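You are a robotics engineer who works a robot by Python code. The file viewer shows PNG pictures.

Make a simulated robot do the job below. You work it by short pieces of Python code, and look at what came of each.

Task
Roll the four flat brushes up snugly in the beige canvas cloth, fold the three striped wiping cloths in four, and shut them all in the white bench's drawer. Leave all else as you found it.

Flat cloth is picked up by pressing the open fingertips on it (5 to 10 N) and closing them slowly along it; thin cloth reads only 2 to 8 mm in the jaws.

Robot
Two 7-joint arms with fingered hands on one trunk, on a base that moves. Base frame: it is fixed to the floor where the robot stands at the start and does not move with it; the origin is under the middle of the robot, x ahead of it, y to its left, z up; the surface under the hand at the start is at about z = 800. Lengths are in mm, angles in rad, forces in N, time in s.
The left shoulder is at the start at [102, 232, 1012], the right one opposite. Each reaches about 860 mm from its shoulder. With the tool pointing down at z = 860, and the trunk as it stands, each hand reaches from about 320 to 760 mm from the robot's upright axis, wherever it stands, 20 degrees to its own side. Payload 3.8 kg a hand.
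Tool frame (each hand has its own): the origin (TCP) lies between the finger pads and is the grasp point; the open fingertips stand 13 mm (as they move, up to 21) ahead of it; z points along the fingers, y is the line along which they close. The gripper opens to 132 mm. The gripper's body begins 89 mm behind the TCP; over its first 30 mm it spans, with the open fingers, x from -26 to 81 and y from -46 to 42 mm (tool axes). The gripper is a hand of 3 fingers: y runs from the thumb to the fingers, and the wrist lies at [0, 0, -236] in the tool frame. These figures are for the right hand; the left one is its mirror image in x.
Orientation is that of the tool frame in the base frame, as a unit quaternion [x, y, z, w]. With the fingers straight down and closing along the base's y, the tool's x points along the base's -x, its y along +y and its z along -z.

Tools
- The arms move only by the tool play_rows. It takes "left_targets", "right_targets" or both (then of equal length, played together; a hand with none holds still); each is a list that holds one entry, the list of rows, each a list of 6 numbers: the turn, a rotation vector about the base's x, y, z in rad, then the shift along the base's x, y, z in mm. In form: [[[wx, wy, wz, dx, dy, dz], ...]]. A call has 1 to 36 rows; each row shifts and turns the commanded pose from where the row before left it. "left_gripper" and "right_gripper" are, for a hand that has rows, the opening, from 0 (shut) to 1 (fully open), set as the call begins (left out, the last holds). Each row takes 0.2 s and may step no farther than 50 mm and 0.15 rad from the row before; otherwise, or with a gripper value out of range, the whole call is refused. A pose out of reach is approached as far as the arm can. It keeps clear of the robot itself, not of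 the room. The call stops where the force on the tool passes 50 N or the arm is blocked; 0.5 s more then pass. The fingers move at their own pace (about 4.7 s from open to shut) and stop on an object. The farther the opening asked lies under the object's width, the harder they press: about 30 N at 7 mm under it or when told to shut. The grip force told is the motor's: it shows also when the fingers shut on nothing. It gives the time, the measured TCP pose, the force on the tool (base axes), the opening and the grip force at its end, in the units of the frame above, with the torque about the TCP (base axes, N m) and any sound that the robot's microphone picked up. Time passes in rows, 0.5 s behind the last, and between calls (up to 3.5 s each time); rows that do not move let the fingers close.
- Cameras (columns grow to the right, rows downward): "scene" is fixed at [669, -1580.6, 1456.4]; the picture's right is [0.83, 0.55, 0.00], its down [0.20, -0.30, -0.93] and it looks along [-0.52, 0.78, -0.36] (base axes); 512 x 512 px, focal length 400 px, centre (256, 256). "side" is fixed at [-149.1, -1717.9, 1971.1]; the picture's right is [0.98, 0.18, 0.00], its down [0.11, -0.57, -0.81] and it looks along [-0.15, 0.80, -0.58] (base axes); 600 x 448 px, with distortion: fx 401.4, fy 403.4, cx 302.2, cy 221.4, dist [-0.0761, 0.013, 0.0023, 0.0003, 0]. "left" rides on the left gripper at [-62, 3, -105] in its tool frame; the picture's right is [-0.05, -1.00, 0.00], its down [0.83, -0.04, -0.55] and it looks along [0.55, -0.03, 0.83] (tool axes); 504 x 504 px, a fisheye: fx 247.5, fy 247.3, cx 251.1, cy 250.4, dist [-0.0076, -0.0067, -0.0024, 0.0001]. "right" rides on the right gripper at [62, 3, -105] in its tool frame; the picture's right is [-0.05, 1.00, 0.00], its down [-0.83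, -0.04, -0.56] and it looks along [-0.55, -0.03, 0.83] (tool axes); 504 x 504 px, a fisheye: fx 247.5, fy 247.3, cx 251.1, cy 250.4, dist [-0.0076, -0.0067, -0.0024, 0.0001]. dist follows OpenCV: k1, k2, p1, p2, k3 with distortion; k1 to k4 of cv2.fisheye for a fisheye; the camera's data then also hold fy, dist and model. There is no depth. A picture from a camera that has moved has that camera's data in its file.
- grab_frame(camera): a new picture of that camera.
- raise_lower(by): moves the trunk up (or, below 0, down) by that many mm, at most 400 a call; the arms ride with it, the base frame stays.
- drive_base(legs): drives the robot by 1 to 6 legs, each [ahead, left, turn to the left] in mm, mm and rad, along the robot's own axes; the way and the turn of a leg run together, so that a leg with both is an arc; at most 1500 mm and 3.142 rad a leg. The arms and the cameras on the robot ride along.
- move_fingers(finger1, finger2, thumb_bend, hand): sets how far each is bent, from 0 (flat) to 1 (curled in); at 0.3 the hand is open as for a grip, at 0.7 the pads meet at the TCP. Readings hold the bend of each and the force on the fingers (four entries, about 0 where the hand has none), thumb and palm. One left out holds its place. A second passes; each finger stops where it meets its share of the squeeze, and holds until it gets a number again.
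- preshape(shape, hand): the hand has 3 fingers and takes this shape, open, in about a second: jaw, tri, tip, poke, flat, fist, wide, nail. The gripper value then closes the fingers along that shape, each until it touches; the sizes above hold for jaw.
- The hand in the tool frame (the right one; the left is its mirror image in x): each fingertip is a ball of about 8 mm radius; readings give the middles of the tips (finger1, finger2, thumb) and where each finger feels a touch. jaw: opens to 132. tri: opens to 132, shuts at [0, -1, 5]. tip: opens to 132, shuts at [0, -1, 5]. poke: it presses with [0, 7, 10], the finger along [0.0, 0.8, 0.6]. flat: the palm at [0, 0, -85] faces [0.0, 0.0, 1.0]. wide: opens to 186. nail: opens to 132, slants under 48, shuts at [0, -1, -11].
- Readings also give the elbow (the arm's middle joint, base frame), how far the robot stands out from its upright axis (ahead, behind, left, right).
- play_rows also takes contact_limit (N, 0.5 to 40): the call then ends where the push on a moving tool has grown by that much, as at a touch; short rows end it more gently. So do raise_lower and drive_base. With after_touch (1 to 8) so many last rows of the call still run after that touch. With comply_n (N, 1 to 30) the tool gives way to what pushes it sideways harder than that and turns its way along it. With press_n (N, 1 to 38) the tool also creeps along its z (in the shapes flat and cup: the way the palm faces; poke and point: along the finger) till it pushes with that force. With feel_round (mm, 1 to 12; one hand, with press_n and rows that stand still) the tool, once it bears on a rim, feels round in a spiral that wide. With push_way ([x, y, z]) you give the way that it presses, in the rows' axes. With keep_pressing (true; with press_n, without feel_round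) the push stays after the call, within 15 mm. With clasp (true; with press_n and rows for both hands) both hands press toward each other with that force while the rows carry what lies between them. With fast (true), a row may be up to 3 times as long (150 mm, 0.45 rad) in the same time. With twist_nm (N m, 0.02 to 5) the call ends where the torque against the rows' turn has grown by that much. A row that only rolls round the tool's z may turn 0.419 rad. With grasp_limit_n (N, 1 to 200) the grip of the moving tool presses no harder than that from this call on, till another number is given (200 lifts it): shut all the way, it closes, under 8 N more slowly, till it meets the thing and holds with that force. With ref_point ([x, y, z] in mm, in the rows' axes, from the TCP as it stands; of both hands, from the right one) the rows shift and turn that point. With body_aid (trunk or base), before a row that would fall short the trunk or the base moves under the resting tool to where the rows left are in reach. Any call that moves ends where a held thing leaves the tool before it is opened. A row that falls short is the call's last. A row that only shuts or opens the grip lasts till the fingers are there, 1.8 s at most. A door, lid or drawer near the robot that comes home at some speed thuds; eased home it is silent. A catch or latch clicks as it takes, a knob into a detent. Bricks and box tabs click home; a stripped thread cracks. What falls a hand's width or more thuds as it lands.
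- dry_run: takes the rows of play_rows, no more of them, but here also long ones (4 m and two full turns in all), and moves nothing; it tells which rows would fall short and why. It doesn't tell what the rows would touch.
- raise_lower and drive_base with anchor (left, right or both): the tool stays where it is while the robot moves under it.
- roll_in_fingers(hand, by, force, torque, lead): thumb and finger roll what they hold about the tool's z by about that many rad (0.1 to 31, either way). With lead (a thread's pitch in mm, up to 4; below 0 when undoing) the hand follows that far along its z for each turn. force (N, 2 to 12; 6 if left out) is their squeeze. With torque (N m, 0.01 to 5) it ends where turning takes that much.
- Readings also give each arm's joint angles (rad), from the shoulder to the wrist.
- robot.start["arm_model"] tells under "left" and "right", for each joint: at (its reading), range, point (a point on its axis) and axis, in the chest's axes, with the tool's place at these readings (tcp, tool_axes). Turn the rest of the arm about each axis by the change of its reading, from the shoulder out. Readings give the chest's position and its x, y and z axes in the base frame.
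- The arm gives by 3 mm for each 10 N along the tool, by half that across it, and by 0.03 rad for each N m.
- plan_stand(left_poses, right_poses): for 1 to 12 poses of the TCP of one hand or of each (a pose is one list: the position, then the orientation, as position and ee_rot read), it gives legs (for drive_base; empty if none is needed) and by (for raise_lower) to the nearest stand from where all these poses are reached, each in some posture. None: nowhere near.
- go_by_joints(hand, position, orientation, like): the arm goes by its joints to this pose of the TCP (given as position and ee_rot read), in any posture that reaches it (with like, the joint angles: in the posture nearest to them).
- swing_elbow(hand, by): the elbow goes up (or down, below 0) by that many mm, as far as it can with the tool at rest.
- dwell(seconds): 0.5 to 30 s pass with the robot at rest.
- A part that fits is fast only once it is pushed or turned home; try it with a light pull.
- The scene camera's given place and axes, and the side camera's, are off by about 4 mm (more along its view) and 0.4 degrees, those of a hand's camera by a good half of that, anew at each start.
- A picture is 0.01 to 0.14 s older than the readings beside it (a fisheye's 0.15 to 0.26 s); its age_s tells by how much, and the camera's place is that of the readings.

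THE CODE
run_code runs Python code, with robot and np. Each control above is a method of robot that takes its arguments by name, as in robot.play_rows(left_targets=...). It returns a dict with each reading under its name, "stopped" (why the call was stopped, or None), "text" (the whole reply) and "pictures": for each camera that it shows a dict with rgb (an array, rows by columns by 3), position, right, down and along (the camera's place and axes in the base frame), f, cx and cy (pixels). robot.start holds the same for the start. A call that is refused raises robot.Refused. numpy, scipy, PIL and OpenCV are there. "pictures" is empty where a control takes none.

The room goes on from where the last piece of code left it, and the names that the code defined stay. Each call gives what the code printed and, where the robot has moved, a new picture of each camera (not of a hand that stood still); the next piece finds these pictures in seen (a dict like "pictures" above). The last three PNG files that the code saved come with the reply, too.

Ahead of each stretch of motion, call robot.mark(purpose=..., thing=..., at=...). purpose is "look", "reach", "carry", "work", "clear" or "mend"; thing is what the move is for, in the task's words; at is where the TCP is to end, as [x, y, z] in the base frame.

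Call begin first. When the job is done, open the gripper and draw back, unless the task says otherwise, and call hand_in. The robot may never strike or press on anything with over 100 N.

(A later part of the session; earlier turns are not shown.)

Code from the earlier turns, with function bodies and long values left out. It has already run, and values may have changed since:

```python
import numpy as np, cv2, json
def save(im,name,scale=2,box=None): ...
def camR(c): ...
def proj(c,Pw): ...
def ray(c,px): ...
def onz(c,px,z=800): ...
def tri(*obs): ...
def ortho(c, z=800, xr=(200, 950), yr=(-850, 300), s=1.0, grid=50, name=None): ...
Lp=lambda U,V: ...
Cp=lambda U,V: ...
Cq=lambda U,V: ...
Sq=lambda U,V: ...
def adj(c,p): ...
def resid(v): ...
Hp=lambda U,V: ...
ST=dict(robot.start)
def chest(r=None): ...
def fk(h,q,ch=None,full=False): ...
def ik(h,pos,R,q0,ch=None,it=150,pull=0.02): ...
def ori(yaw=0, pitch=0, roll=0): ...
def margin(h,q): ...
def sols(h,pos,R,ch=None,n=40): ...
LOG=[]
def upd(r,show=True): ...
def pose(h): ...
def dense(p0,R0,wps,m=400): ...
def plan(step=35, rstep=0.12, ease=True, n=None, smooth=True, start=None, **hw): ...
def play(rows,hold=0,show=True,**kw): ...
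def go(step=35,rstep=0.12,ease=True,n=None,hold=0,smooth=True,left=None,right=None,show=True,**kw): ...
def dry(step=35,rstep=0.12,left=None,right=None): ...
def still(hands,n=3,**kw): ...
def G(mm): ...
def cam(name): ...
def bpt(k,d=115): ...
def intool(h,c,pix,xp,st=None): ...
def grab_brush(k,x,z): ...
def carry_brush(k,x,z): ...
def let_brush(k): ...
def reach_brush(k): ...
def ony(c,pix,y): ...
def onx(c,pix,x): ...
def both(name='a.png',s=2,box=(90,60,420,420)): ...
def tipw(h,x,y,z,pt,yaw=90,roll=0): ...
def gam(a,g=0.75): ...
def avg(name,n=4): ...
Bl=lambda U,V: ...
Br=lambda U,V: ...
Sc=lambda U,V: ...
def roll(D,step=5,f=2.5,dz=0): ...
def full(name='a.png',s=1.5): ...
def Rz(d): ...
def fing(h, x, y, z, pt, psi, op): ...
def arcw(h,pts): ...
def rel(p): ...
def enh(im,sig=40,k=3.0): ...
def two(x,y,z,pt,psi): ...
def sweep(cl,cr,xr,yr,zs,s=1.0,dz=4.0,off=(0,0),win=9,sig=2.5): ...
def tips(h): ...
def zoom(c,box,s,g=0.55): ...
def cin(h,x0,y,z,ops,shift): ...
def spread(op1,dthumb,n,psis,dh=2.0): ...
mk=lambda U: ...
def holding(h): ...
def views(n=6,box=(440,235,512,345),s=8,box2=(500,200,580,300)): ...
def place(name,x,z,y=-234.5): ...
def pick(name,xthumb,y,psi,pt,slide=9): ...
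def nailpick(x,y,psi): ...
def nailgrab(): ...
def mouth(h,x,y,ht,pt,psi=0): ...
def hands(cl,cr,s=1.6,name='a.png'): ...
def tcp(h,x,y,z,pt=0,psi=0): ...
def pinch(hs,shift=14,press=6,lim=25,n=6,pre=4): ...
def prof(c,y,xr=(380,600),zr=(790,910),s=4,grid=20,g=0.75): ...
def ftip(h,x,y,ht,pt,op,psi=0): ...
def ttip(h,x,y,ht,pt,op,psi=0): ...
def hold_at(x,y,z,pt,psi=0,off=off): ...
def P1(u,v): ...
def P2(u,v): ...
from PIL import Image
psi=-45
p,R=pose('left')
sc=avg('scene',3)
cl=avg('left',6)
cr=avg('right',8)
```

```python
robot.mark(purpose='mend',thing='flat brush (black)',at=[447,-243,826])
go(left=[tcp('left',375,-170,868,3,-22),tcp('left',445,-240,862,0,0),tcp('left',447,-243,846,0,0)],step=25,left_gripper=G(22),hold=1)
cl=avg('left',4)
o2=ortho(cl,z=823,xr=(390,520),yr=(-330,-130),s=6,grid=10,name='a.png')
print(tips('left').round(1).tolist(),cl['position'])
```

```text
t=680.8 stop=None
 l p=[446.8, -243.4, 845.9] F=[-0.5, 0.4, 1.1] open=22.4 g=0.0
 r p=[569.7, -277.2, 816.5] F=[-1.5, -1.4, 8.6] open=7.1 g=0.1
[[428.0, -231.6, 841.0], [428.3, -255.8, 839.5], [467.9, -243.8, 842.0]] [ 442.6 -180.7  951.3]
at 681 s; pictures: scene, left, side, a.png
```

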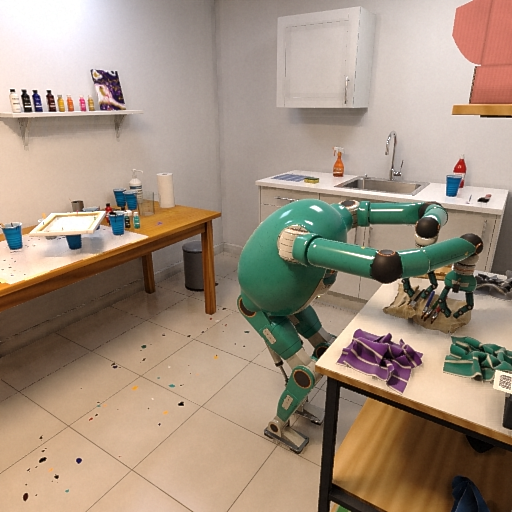

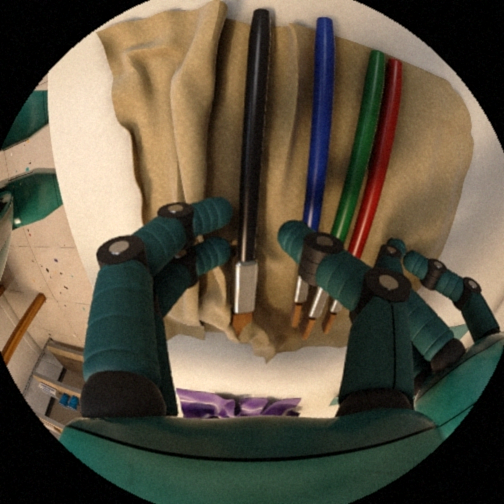

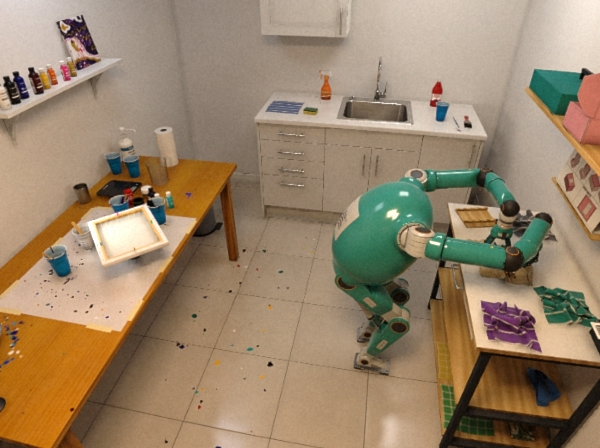

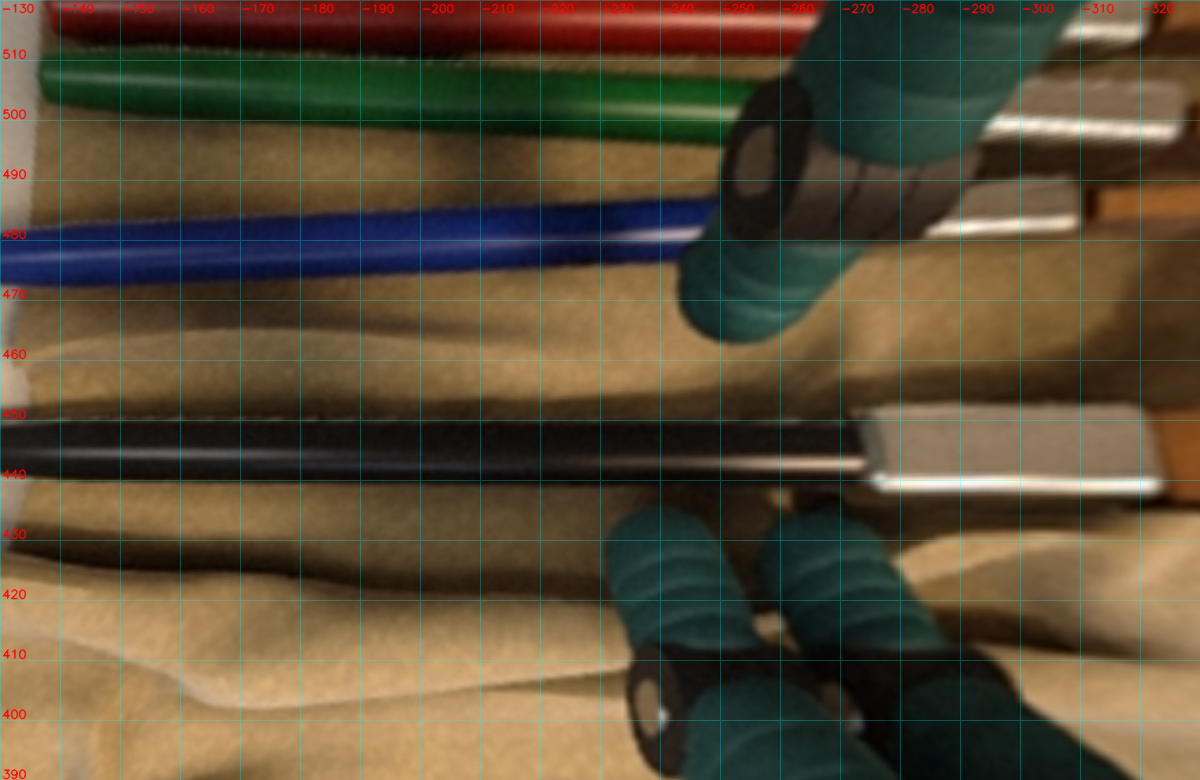

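```python
go(left=[tcp('left',444,-243,825.5,0,0)],step=8,show=False)
print(tips('left').round(1).tolist(),ST['left_force'])
still('left',6,left_gripper=0,grasp_limit_n=9,show=False)
print(holding('left'),ST['left_fingertips'],ST['left_finger forces'],ST['left_opening'])
if ST['left_finger forces'][4]>0.5:
    p,R=pose('left')
    go(left=[(p+[0,14,4],R),(p+[3,28,14],R)],step=7)
    print(holding('left'),ST['left_finger forces'])
cr=avg('right',2); cl=avg('left',2); sc=avg('scene',3)
hands(cl,cr)
Image.fromarray(zoom(sc,(375,265,470,340),12,0.8)).save('b.png')
```

```text
[[425.0, -230.9, 821.3], [425.2, -255.1, 819.8], [464.9, -243.0, 822.1]] [-0.5, -0.1, 0.8]
23.6 [[-12.1, 11.3, 5.3], [11.6, 11.0, 6.0], [0.0, -12.4, 4.1]] [4.3, 5.3, 0.0, 0.0, 9.3, 0.1] 4.9
t=686.5 stop=None
 l p=[447.0, -214.7, 839.6] F=[-0.4, 0.1, 0.6] open=4.9 g=9.1
 r p=[569.6, -277.2, 816.5] F=[-1.8, -1.7, 9.2] open=7.1 g=0.2
23.6 [4.0, 5.3, 0.1, 0.0, 9.3, 0.0]
at 687 s; pictures: scene, left, side, a.png, b.png
```

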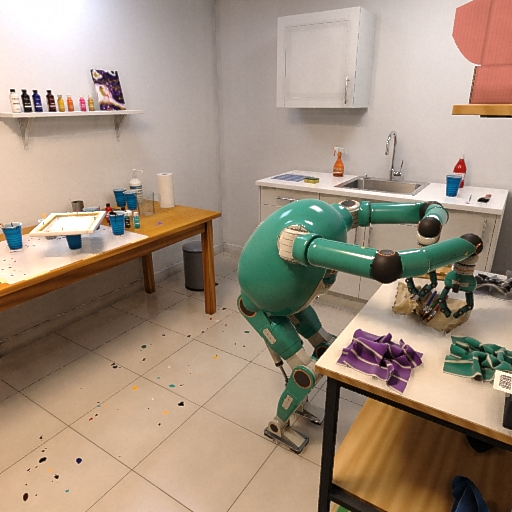

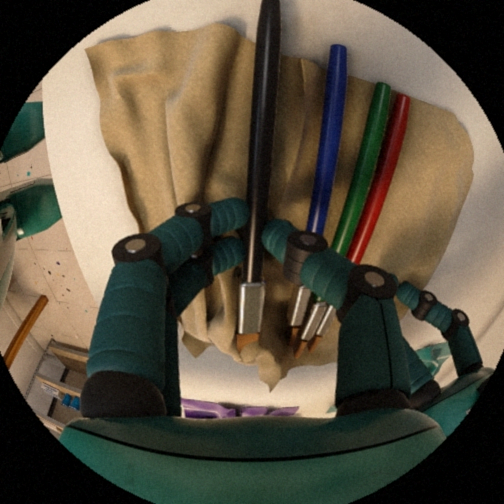

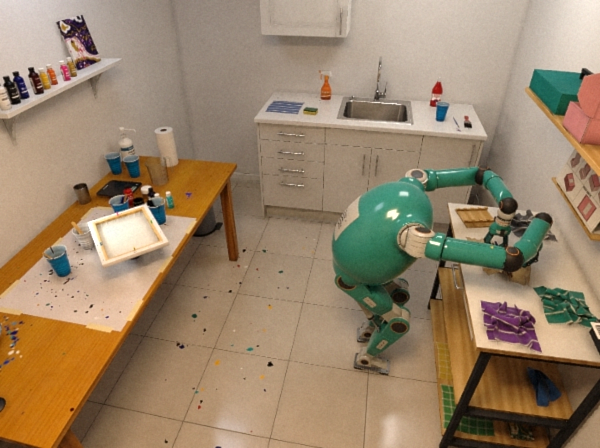

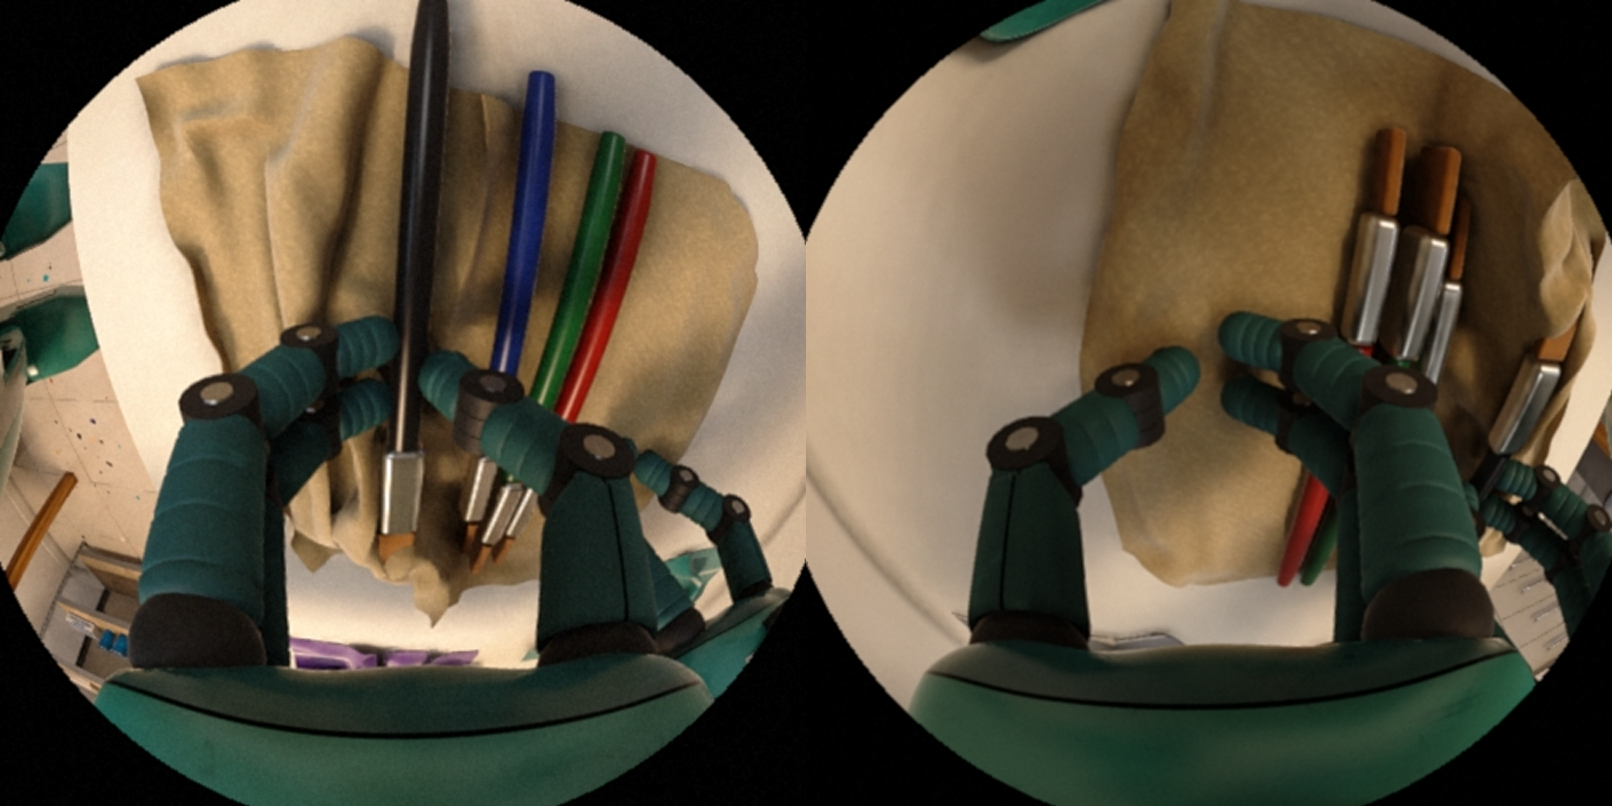

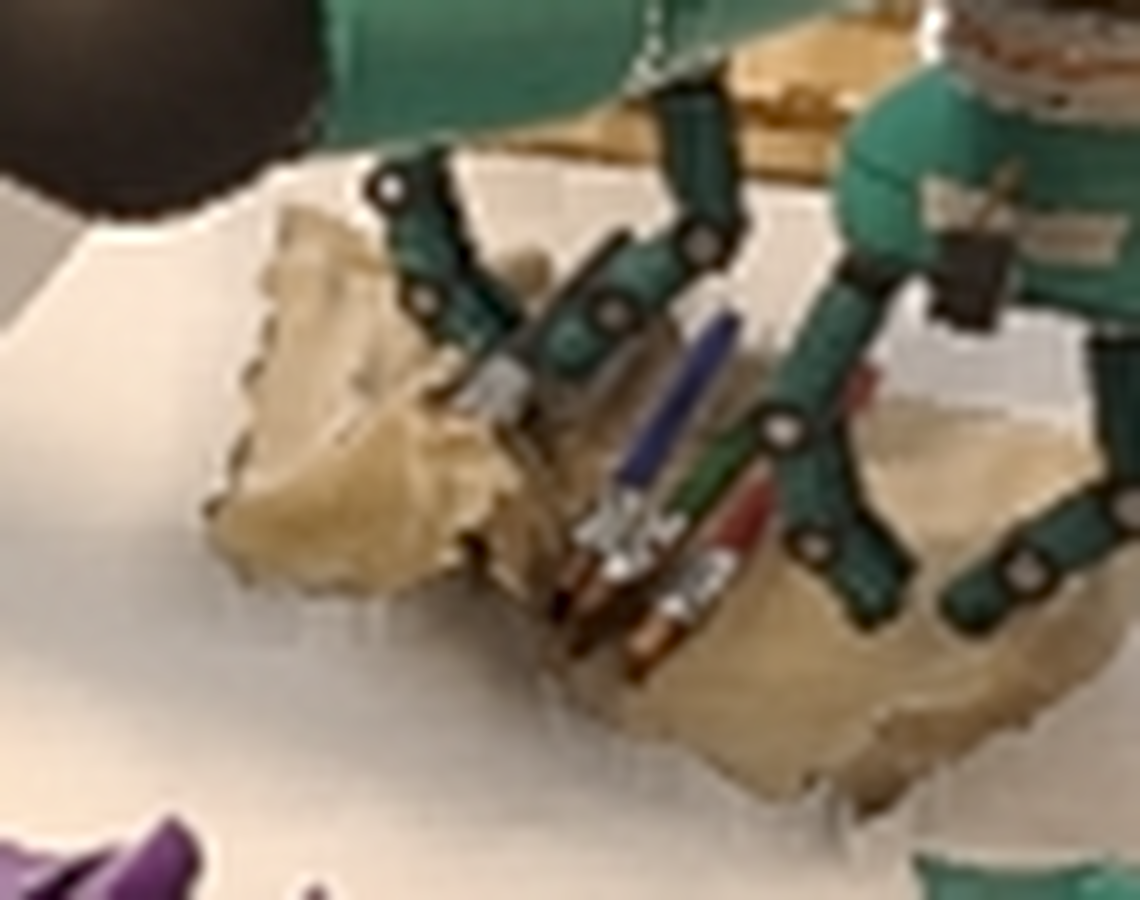

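```python
robot.mark(purpose='mend',thing='beige canvas cloth',at=[448,-362,875])
go(right=[tcp('right',570,-290,862,-2,0),tcp('right',520,-355,885,0,0),tcp('right',450,-365,882,0,0)],step=25,right_gripper=G(24),hold=1)
cr=avg('right',6); cl=avg('left',6); sc=avg('scene',4)
print(cl['position'],cr['position'],holding('left'))
o1=ortho(cr,z=815,xr=(360,540),yr=(-420,-240),s=5,grid=10,name='a.png')
Image.fromarray(np.hstack([zoom(cr,(170,170,340,350),5,0.7),zoom(cl,(170,270,340,420),6,0.9)])).save('b.png')
```

```text
t=689.1 stop=None
 l p=[447.7, -214.6, 839.8] F=[-0.5, 0.3, 0.2] open=4.9 g=9.0
 r p=[448.7, -365.5, 876.6] F=[-0.4, -0.2, 0.1] open=25.0 g=0.0
[ 444.4 -151.5  944.6] [ 447.  -427.7  980.7] 23.6
at 689 s; pictures: scene, right, side, a.png, b.png
```

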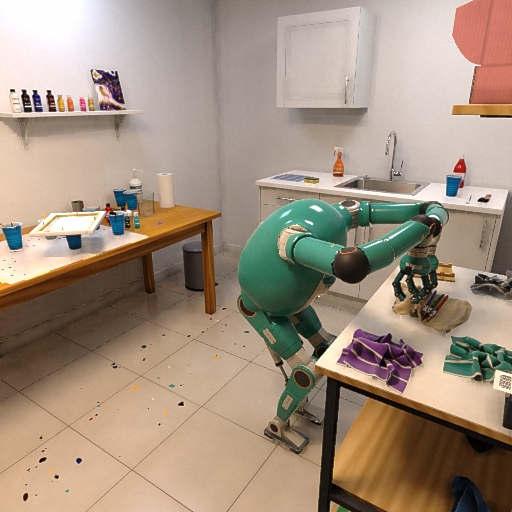

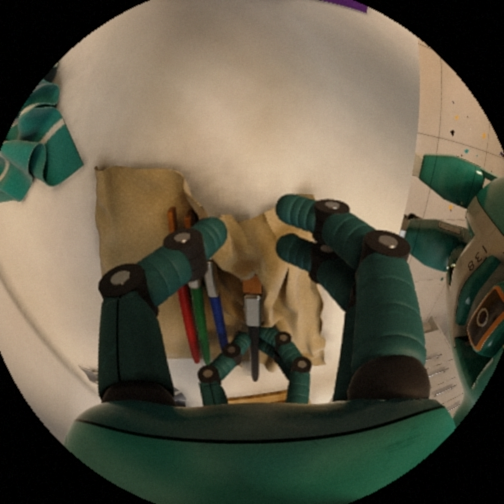

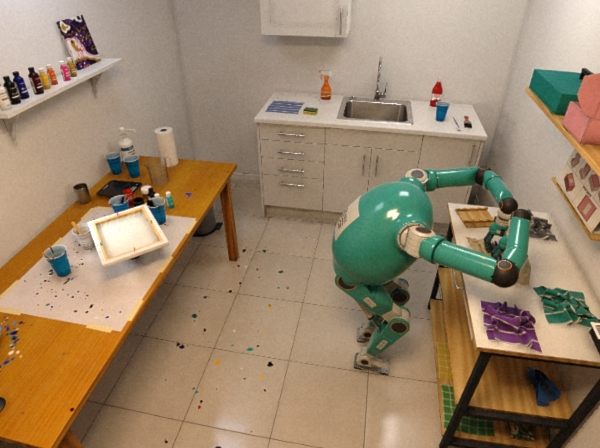

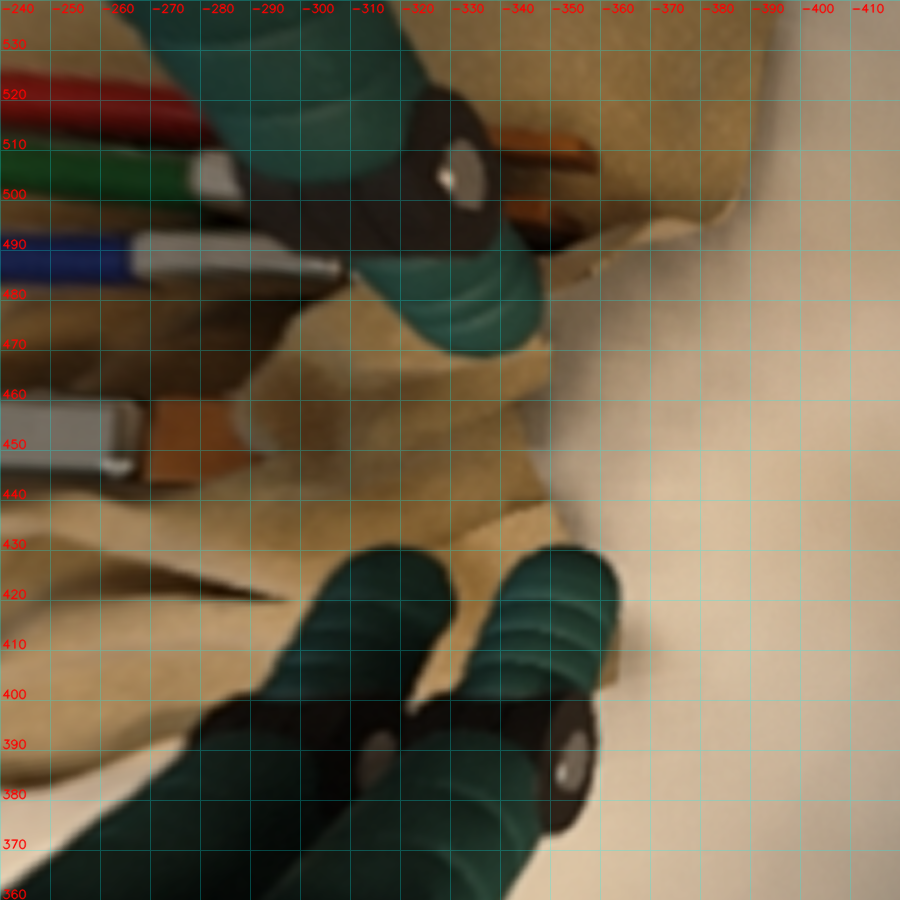

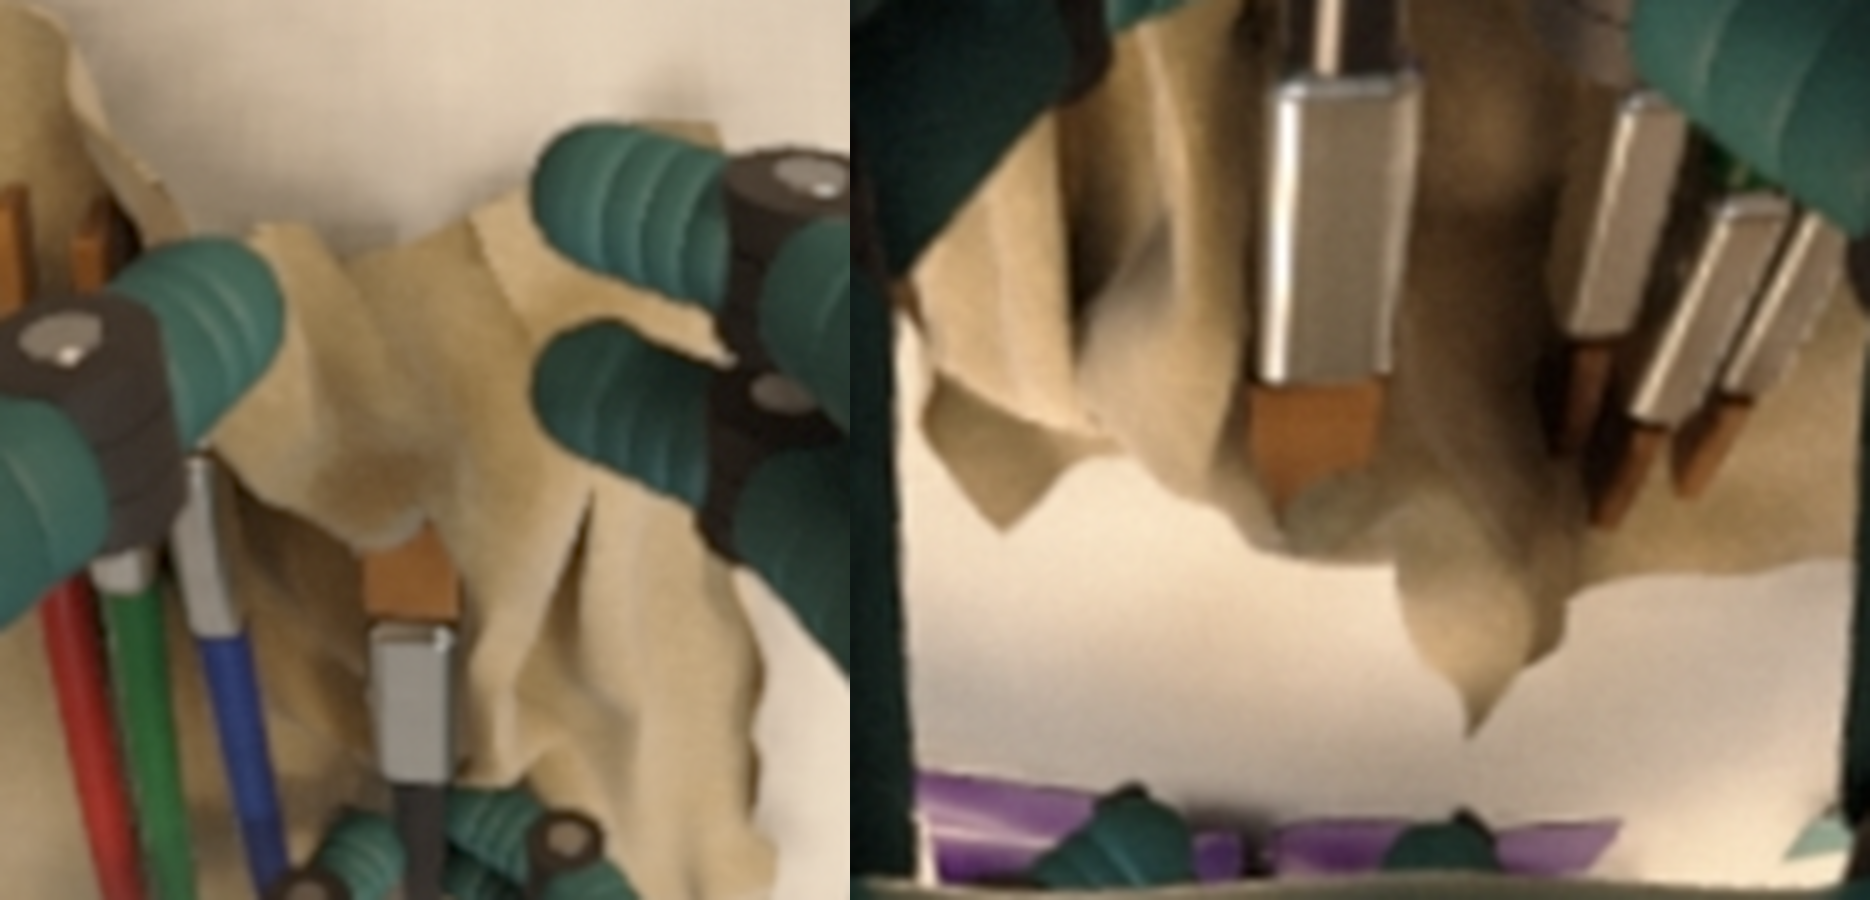

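```python
robot.mark(purpose='mend',thing='flat brush (black)',at=[447,-185,835])
p,R=pose('left')
go(left=[(p+[0,0,-6],R),(p+[0,0,-12],R)],right=[tcp('right',450,-347,848,0,0),tcp('right',450,-346,821,0,0)],step=12,right_gripper=G(10),show=False)
still('right',4,press_n=10,keep_pressing=True)
print(tips('right').round(1).tolist())
p,R=pose('left')
go(left=[(p+[0,32,10],R)],step=5,ease=False,contact_limit=7)
print(holding('left'),ST['left_finger forces'])
cr=avg('right',3); cl=avg('left',3); sc=avg('scene',3)
hands(cl,cr)
Image.fromarray(zoom(sc,(375,265,470,340),12,0.8)).save('b.png')
```

```text
t=691.8 stop=None
 l p=[447.5, -214.7, 828.3] F=[-0.4, 0.0, 1.4] open=4.9 g=9.3
 r p=[451.1, -346.3, 815.6] F=[-1.7, -1.2, 10.6] open=10.0 g=0.1
[[438.1, -358.0, 810.8], [438.1, -334.5, 809.9], [463.6, -347.0, 811.2]]
t=693.3 stop=stopped in row 6 (left hand): the held thing left the tool; the commanded pose is now the measured one
 l p=[447.7, -187.8, 835.8] F=[-0.6, -0.3, 1.3] open=0.0 g=9.4
 r p=[451.1, -346.2, 815.4] F=[-1.6, -1.2, 10.0] open=10.5 g=0.1
10.9 [0.0, 0.0, 0.0, 0.1, 0.1, 0.0]
at 699 s; pictures: scene, right, left, side, a.png, b.png
```

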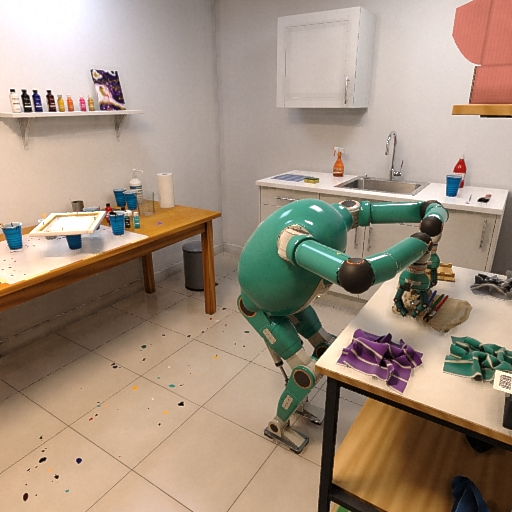

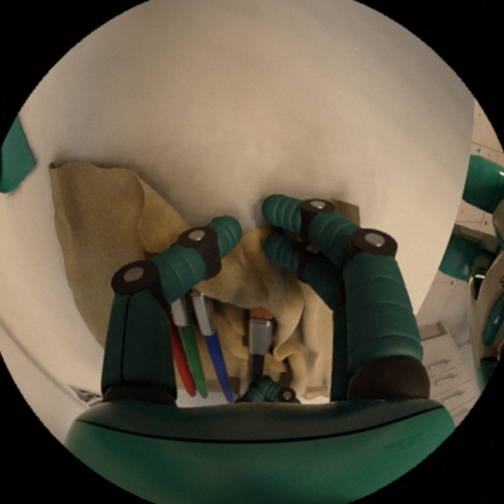

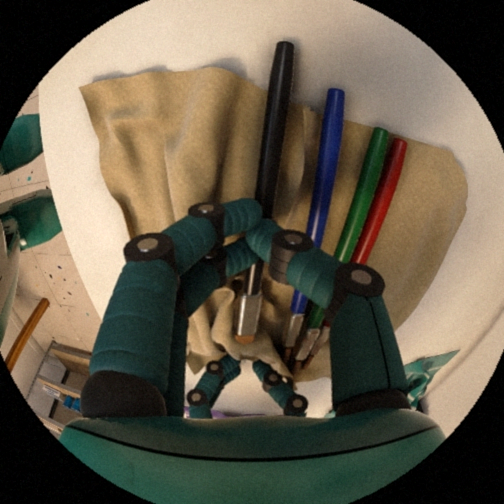

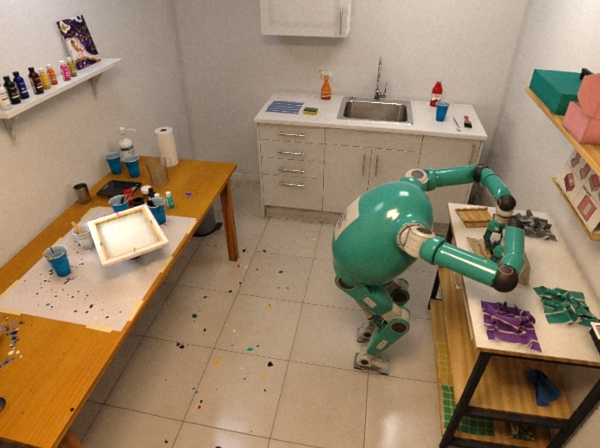

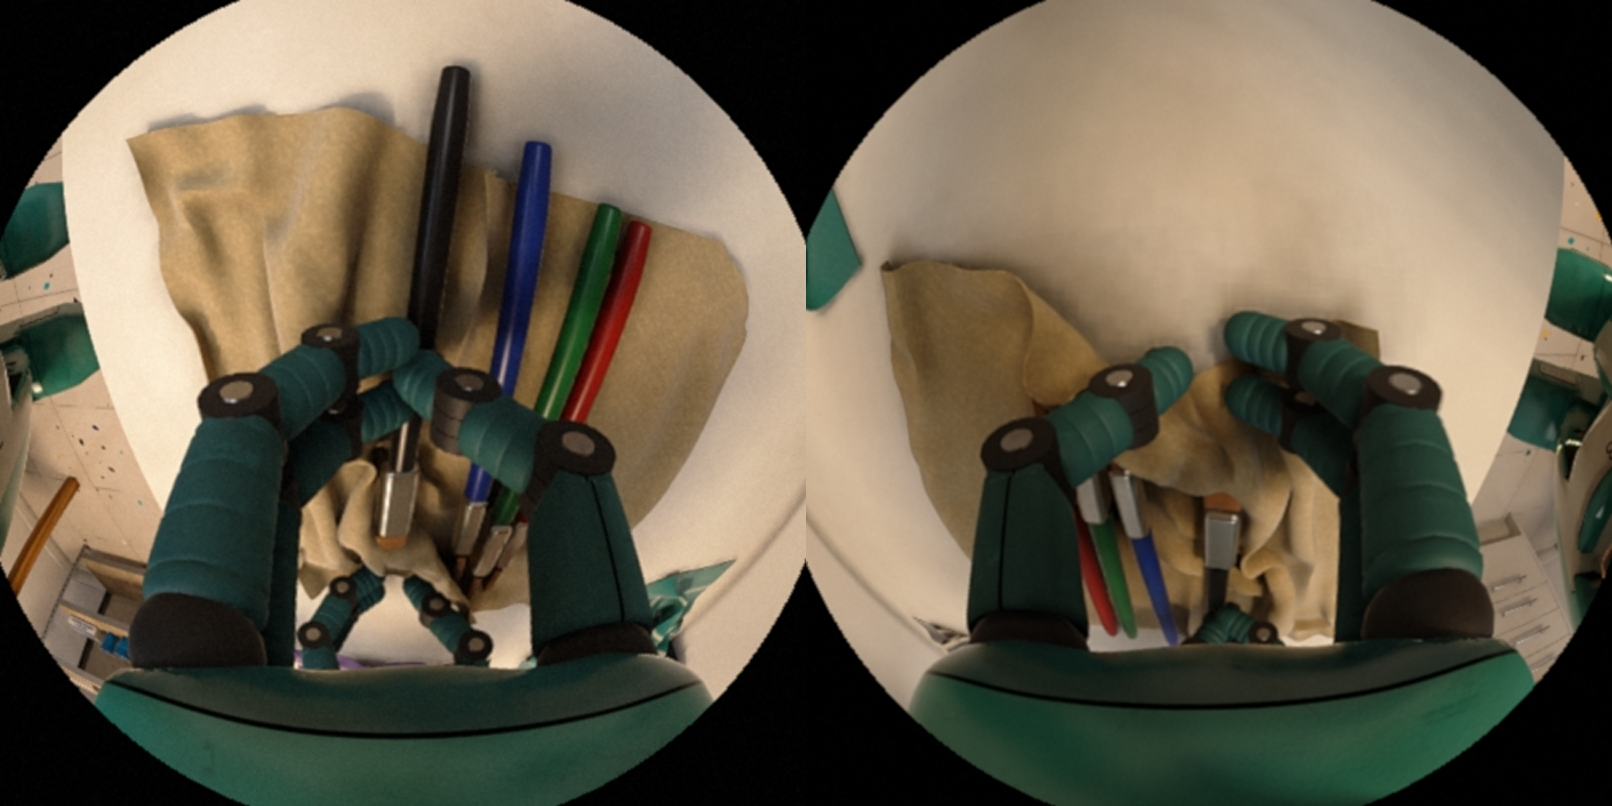

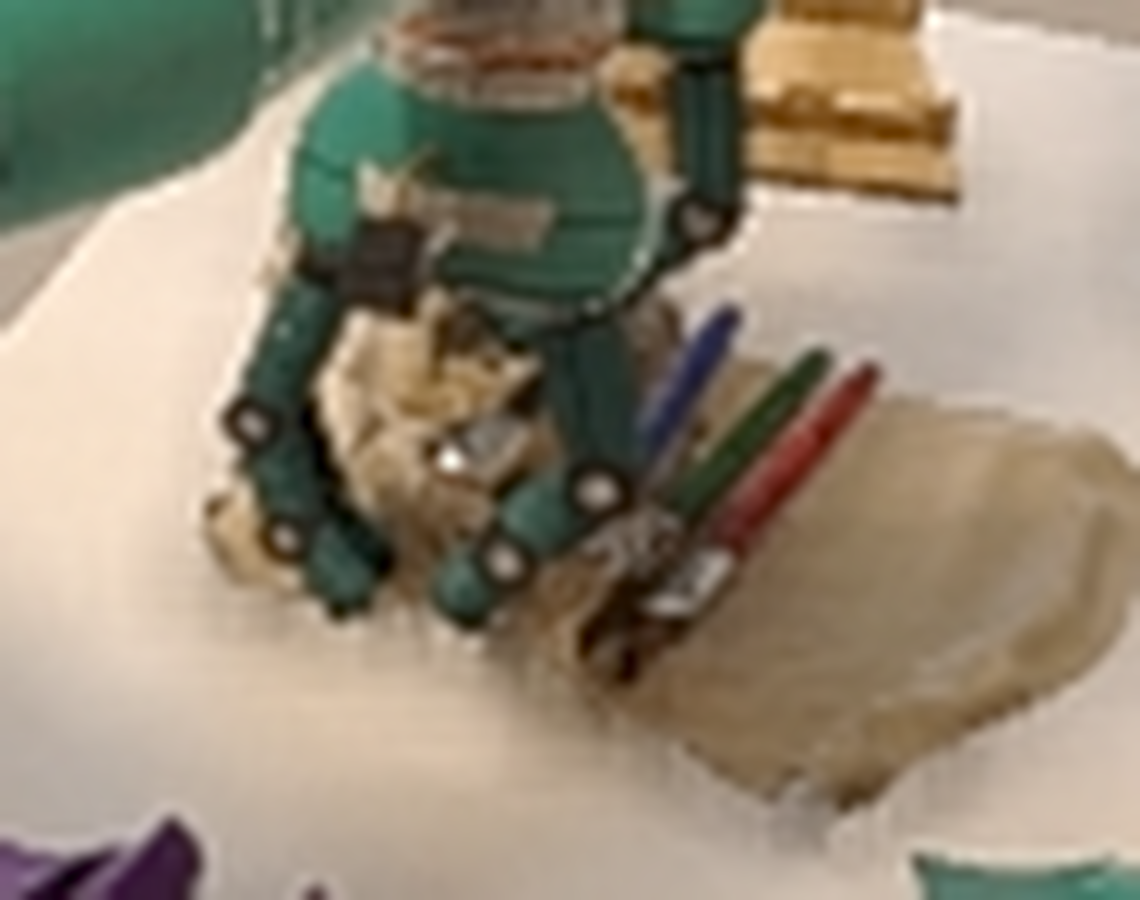

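```python
go(left=[tcp('left',448,-195,846,0,0)],step=10,left_gripper=G(22),hold=3,show=False)
cl=avg('left',3); cr=avg('right',3)
print(cl['position'],cr['position'])
o2=ortho(cl,z=820,xr=(390,540),yr=(-360,-70),s=5,grid=10,name='a.png')
o1=ortho(cr,z=816,xr=(380,540),yr=(-400,-200),s=5,grid=10,name='b.png')
```

```text
[ 444.7 -132.2  951.1] [ 447.5 -408.1  919.7]
at 709 s; pictures: scene, right, left, side, a.png, b.png
```

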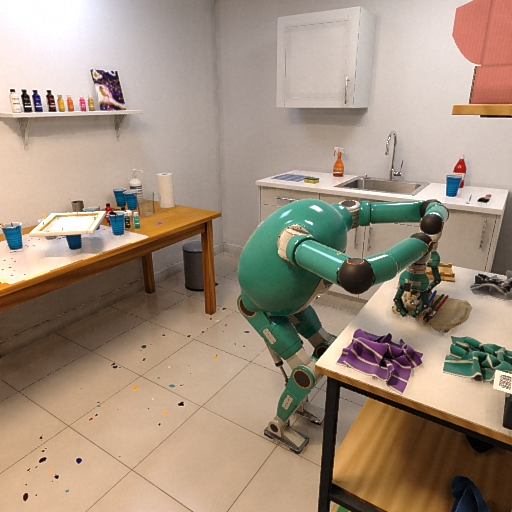

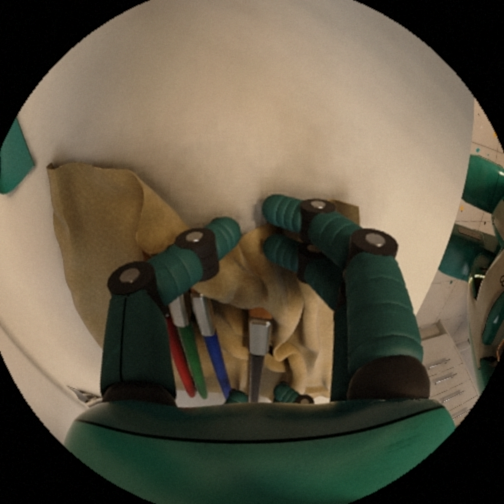

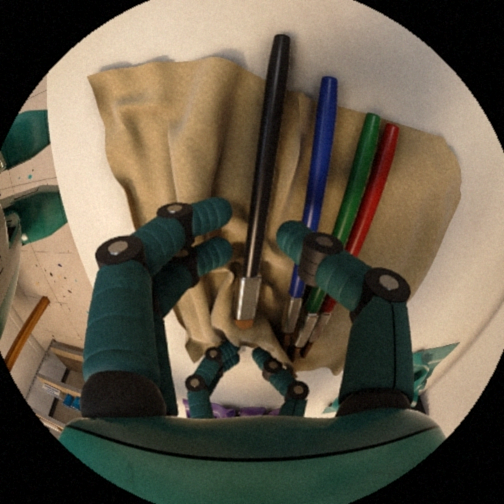

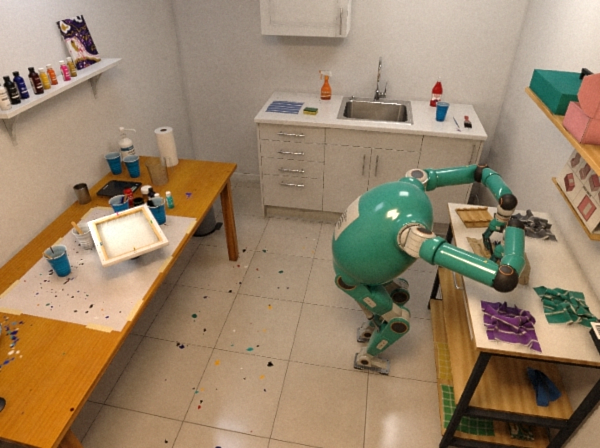

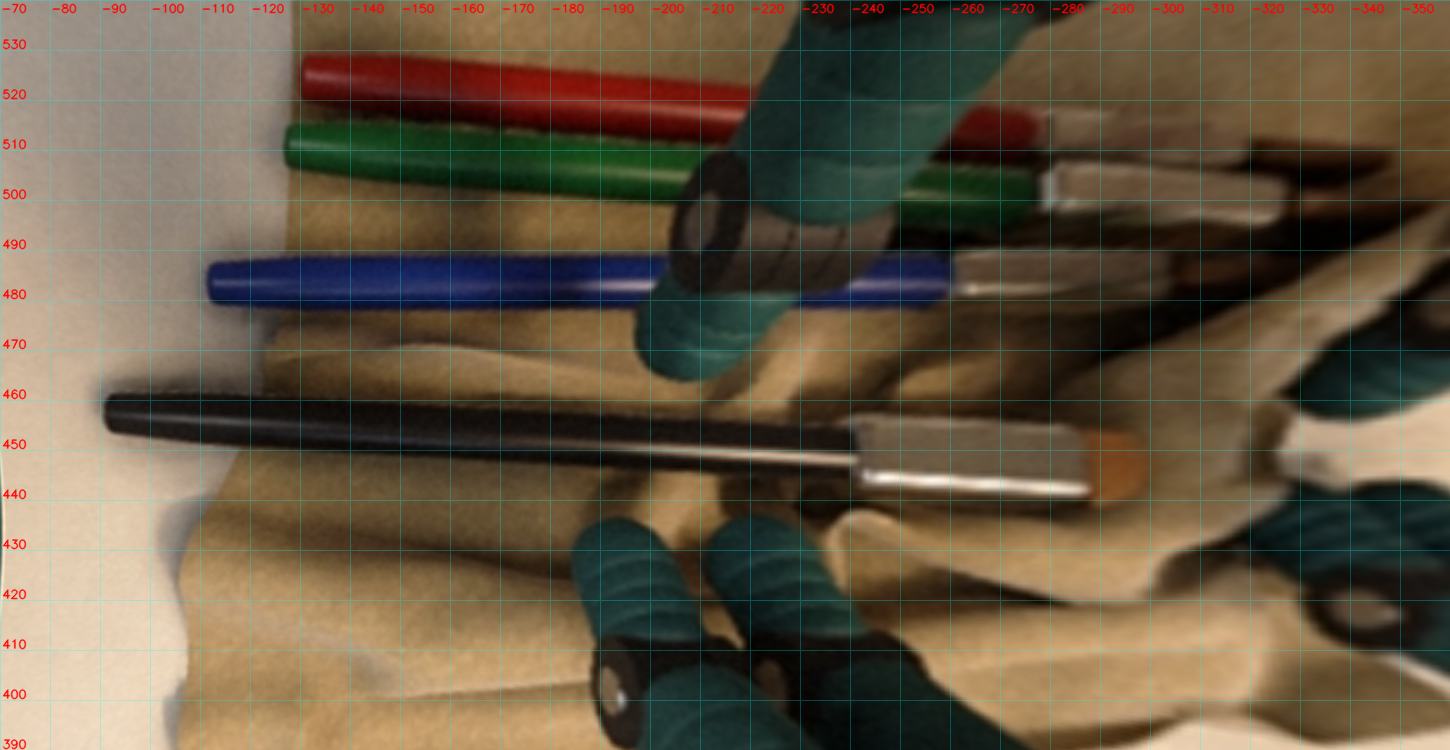

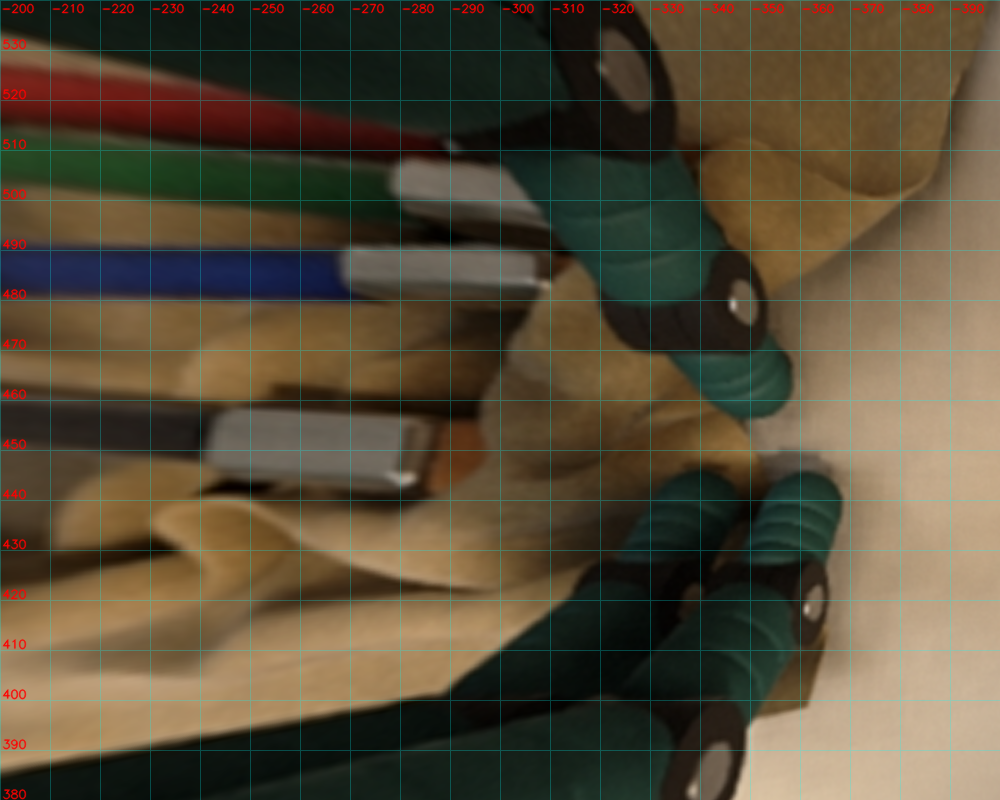

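```python
robot.mark(purpose='mend',thing='flat brush (black)',at=[452,-180,822])
go(left=[tcp('left',452,-180,840,0,0),tcp('left',452,-180,821.5,0,0)],step=8,left_gripper=G(15),show=False)
print(tips('left').round(1).tolist(),ST['left_force'])
still('left',5,left_gripper=0,grasp_limit_n=14,show=False)
print(holding('left'),ST['left_finger forces'],ST['left_force'])
robot.mark(purpose='mend',thing='beige canvas cloth',at=[448,-380,816])
p,R=pose('right')
go(right=[(p+[-2,-34,0],R)],n=8,ease=False,press_n=10)
print(holding('left'),ST['left_finger forces'])
cr=avg('right',2); cl=avg('left',2); sc=avg('scene',2)
hands(cl,cr)
```

```text
[[436.3, -168.0, 815.3], [437.9, -191.8, 814.9], [469.2, -180.3, 816.5]] [-0.3, 0.2, 1.2]
22.3 [6.1, 6.6, 0.0, 0.1, 12.6, 0.0] [-0.2, 0.1, 1.6]
t=716.3 stop=None
 l p=[452.0, -179.2, 821.4] F=[-0.7, -0.4, 1.2] open=6.5 g=14.1
 r p=[450.1, -377.2, 814.5] F=[-0.5, 3.1, 9.7] open=7.1 g=0.4
22.3 [5.8, 6.8, 0.0, 0.0, 12.4, 0.0]
at 716 s; pictures: scene, right, left, side, a.png
```

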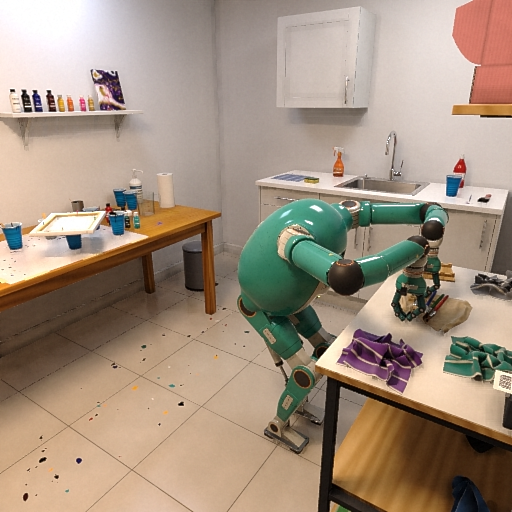

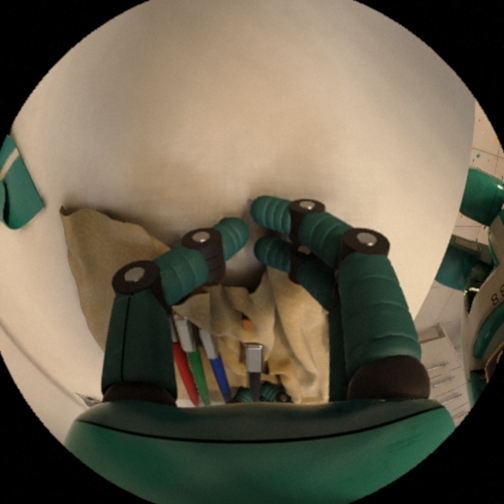

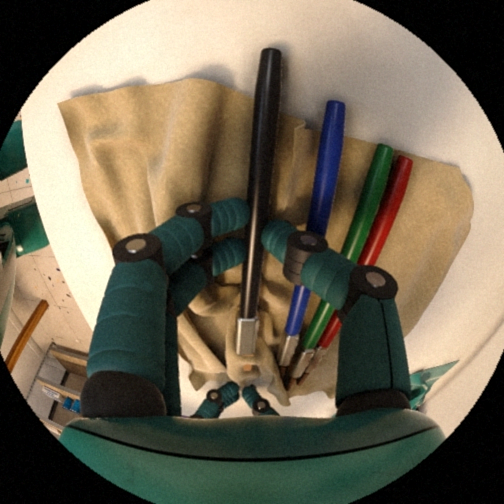

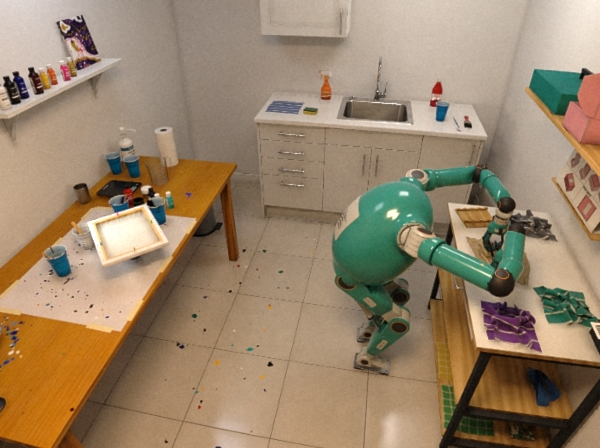

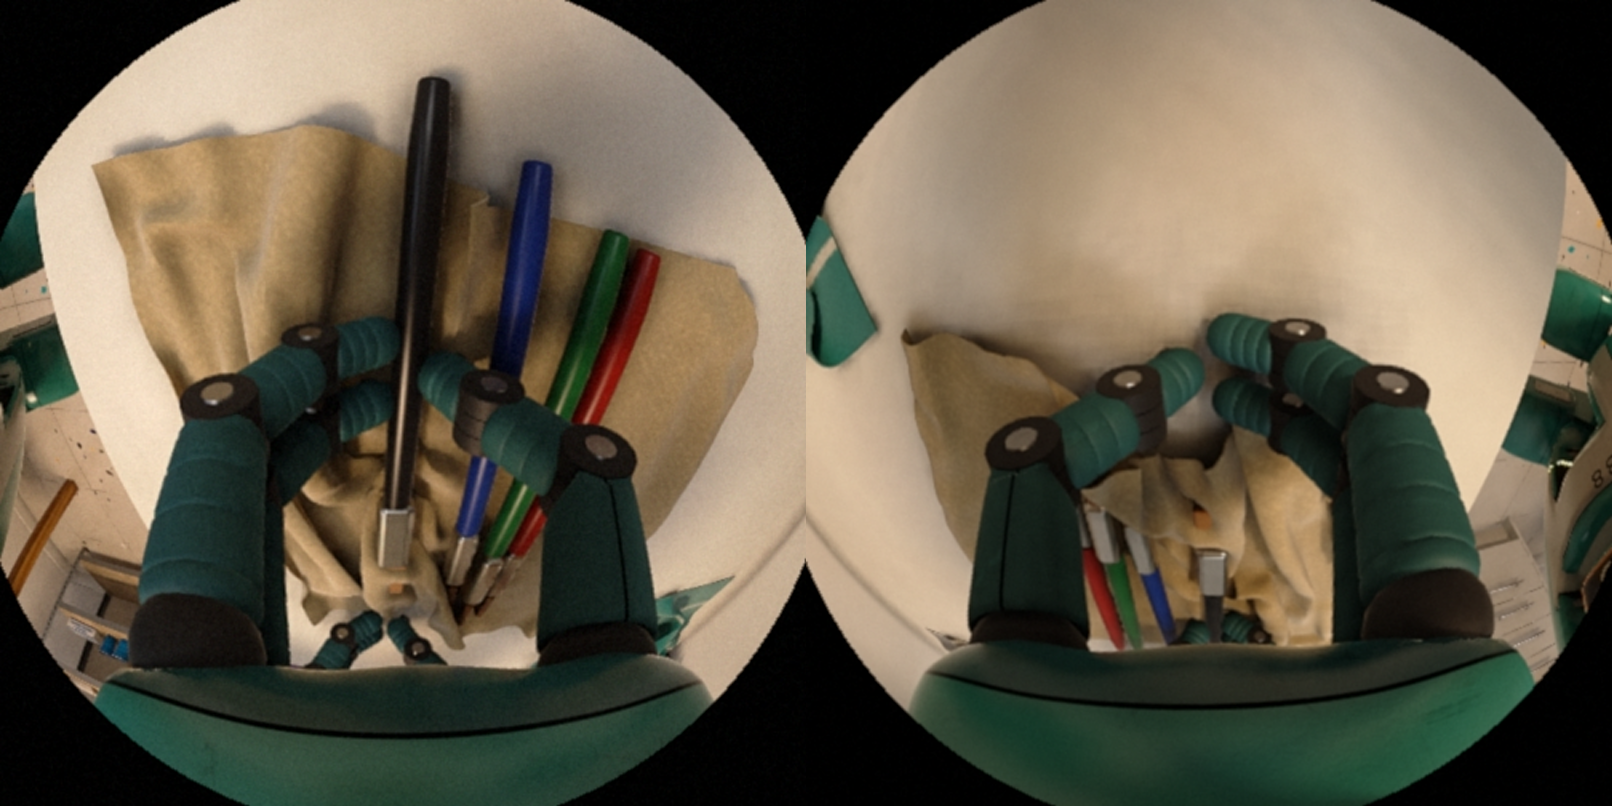

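```python
cr=avg('right',12); cl=avg('left',12); sc=avg('scene',12)
Image.fromarray(np.hstack([zoom(cr,(170,255,330,405),6,0.75),zoom(cl,(170,265,330,415),6,0.9)])).save('a.png')
Image.fromarray(zoom(sc,(385,280,450,335),18,0.8)).save('b.png')
o1=ortho(cr,z=816,xr=(370,560),yr=(-400,-180),s=5,grid=10,name='c.png')
print(cl['position'],cr['position'])
```

```text
[ 448.4 -116.3  926.3] [ 445.6 -439.2  918.2]
at 716 s; pictures: a.png, b.png, c.png
```

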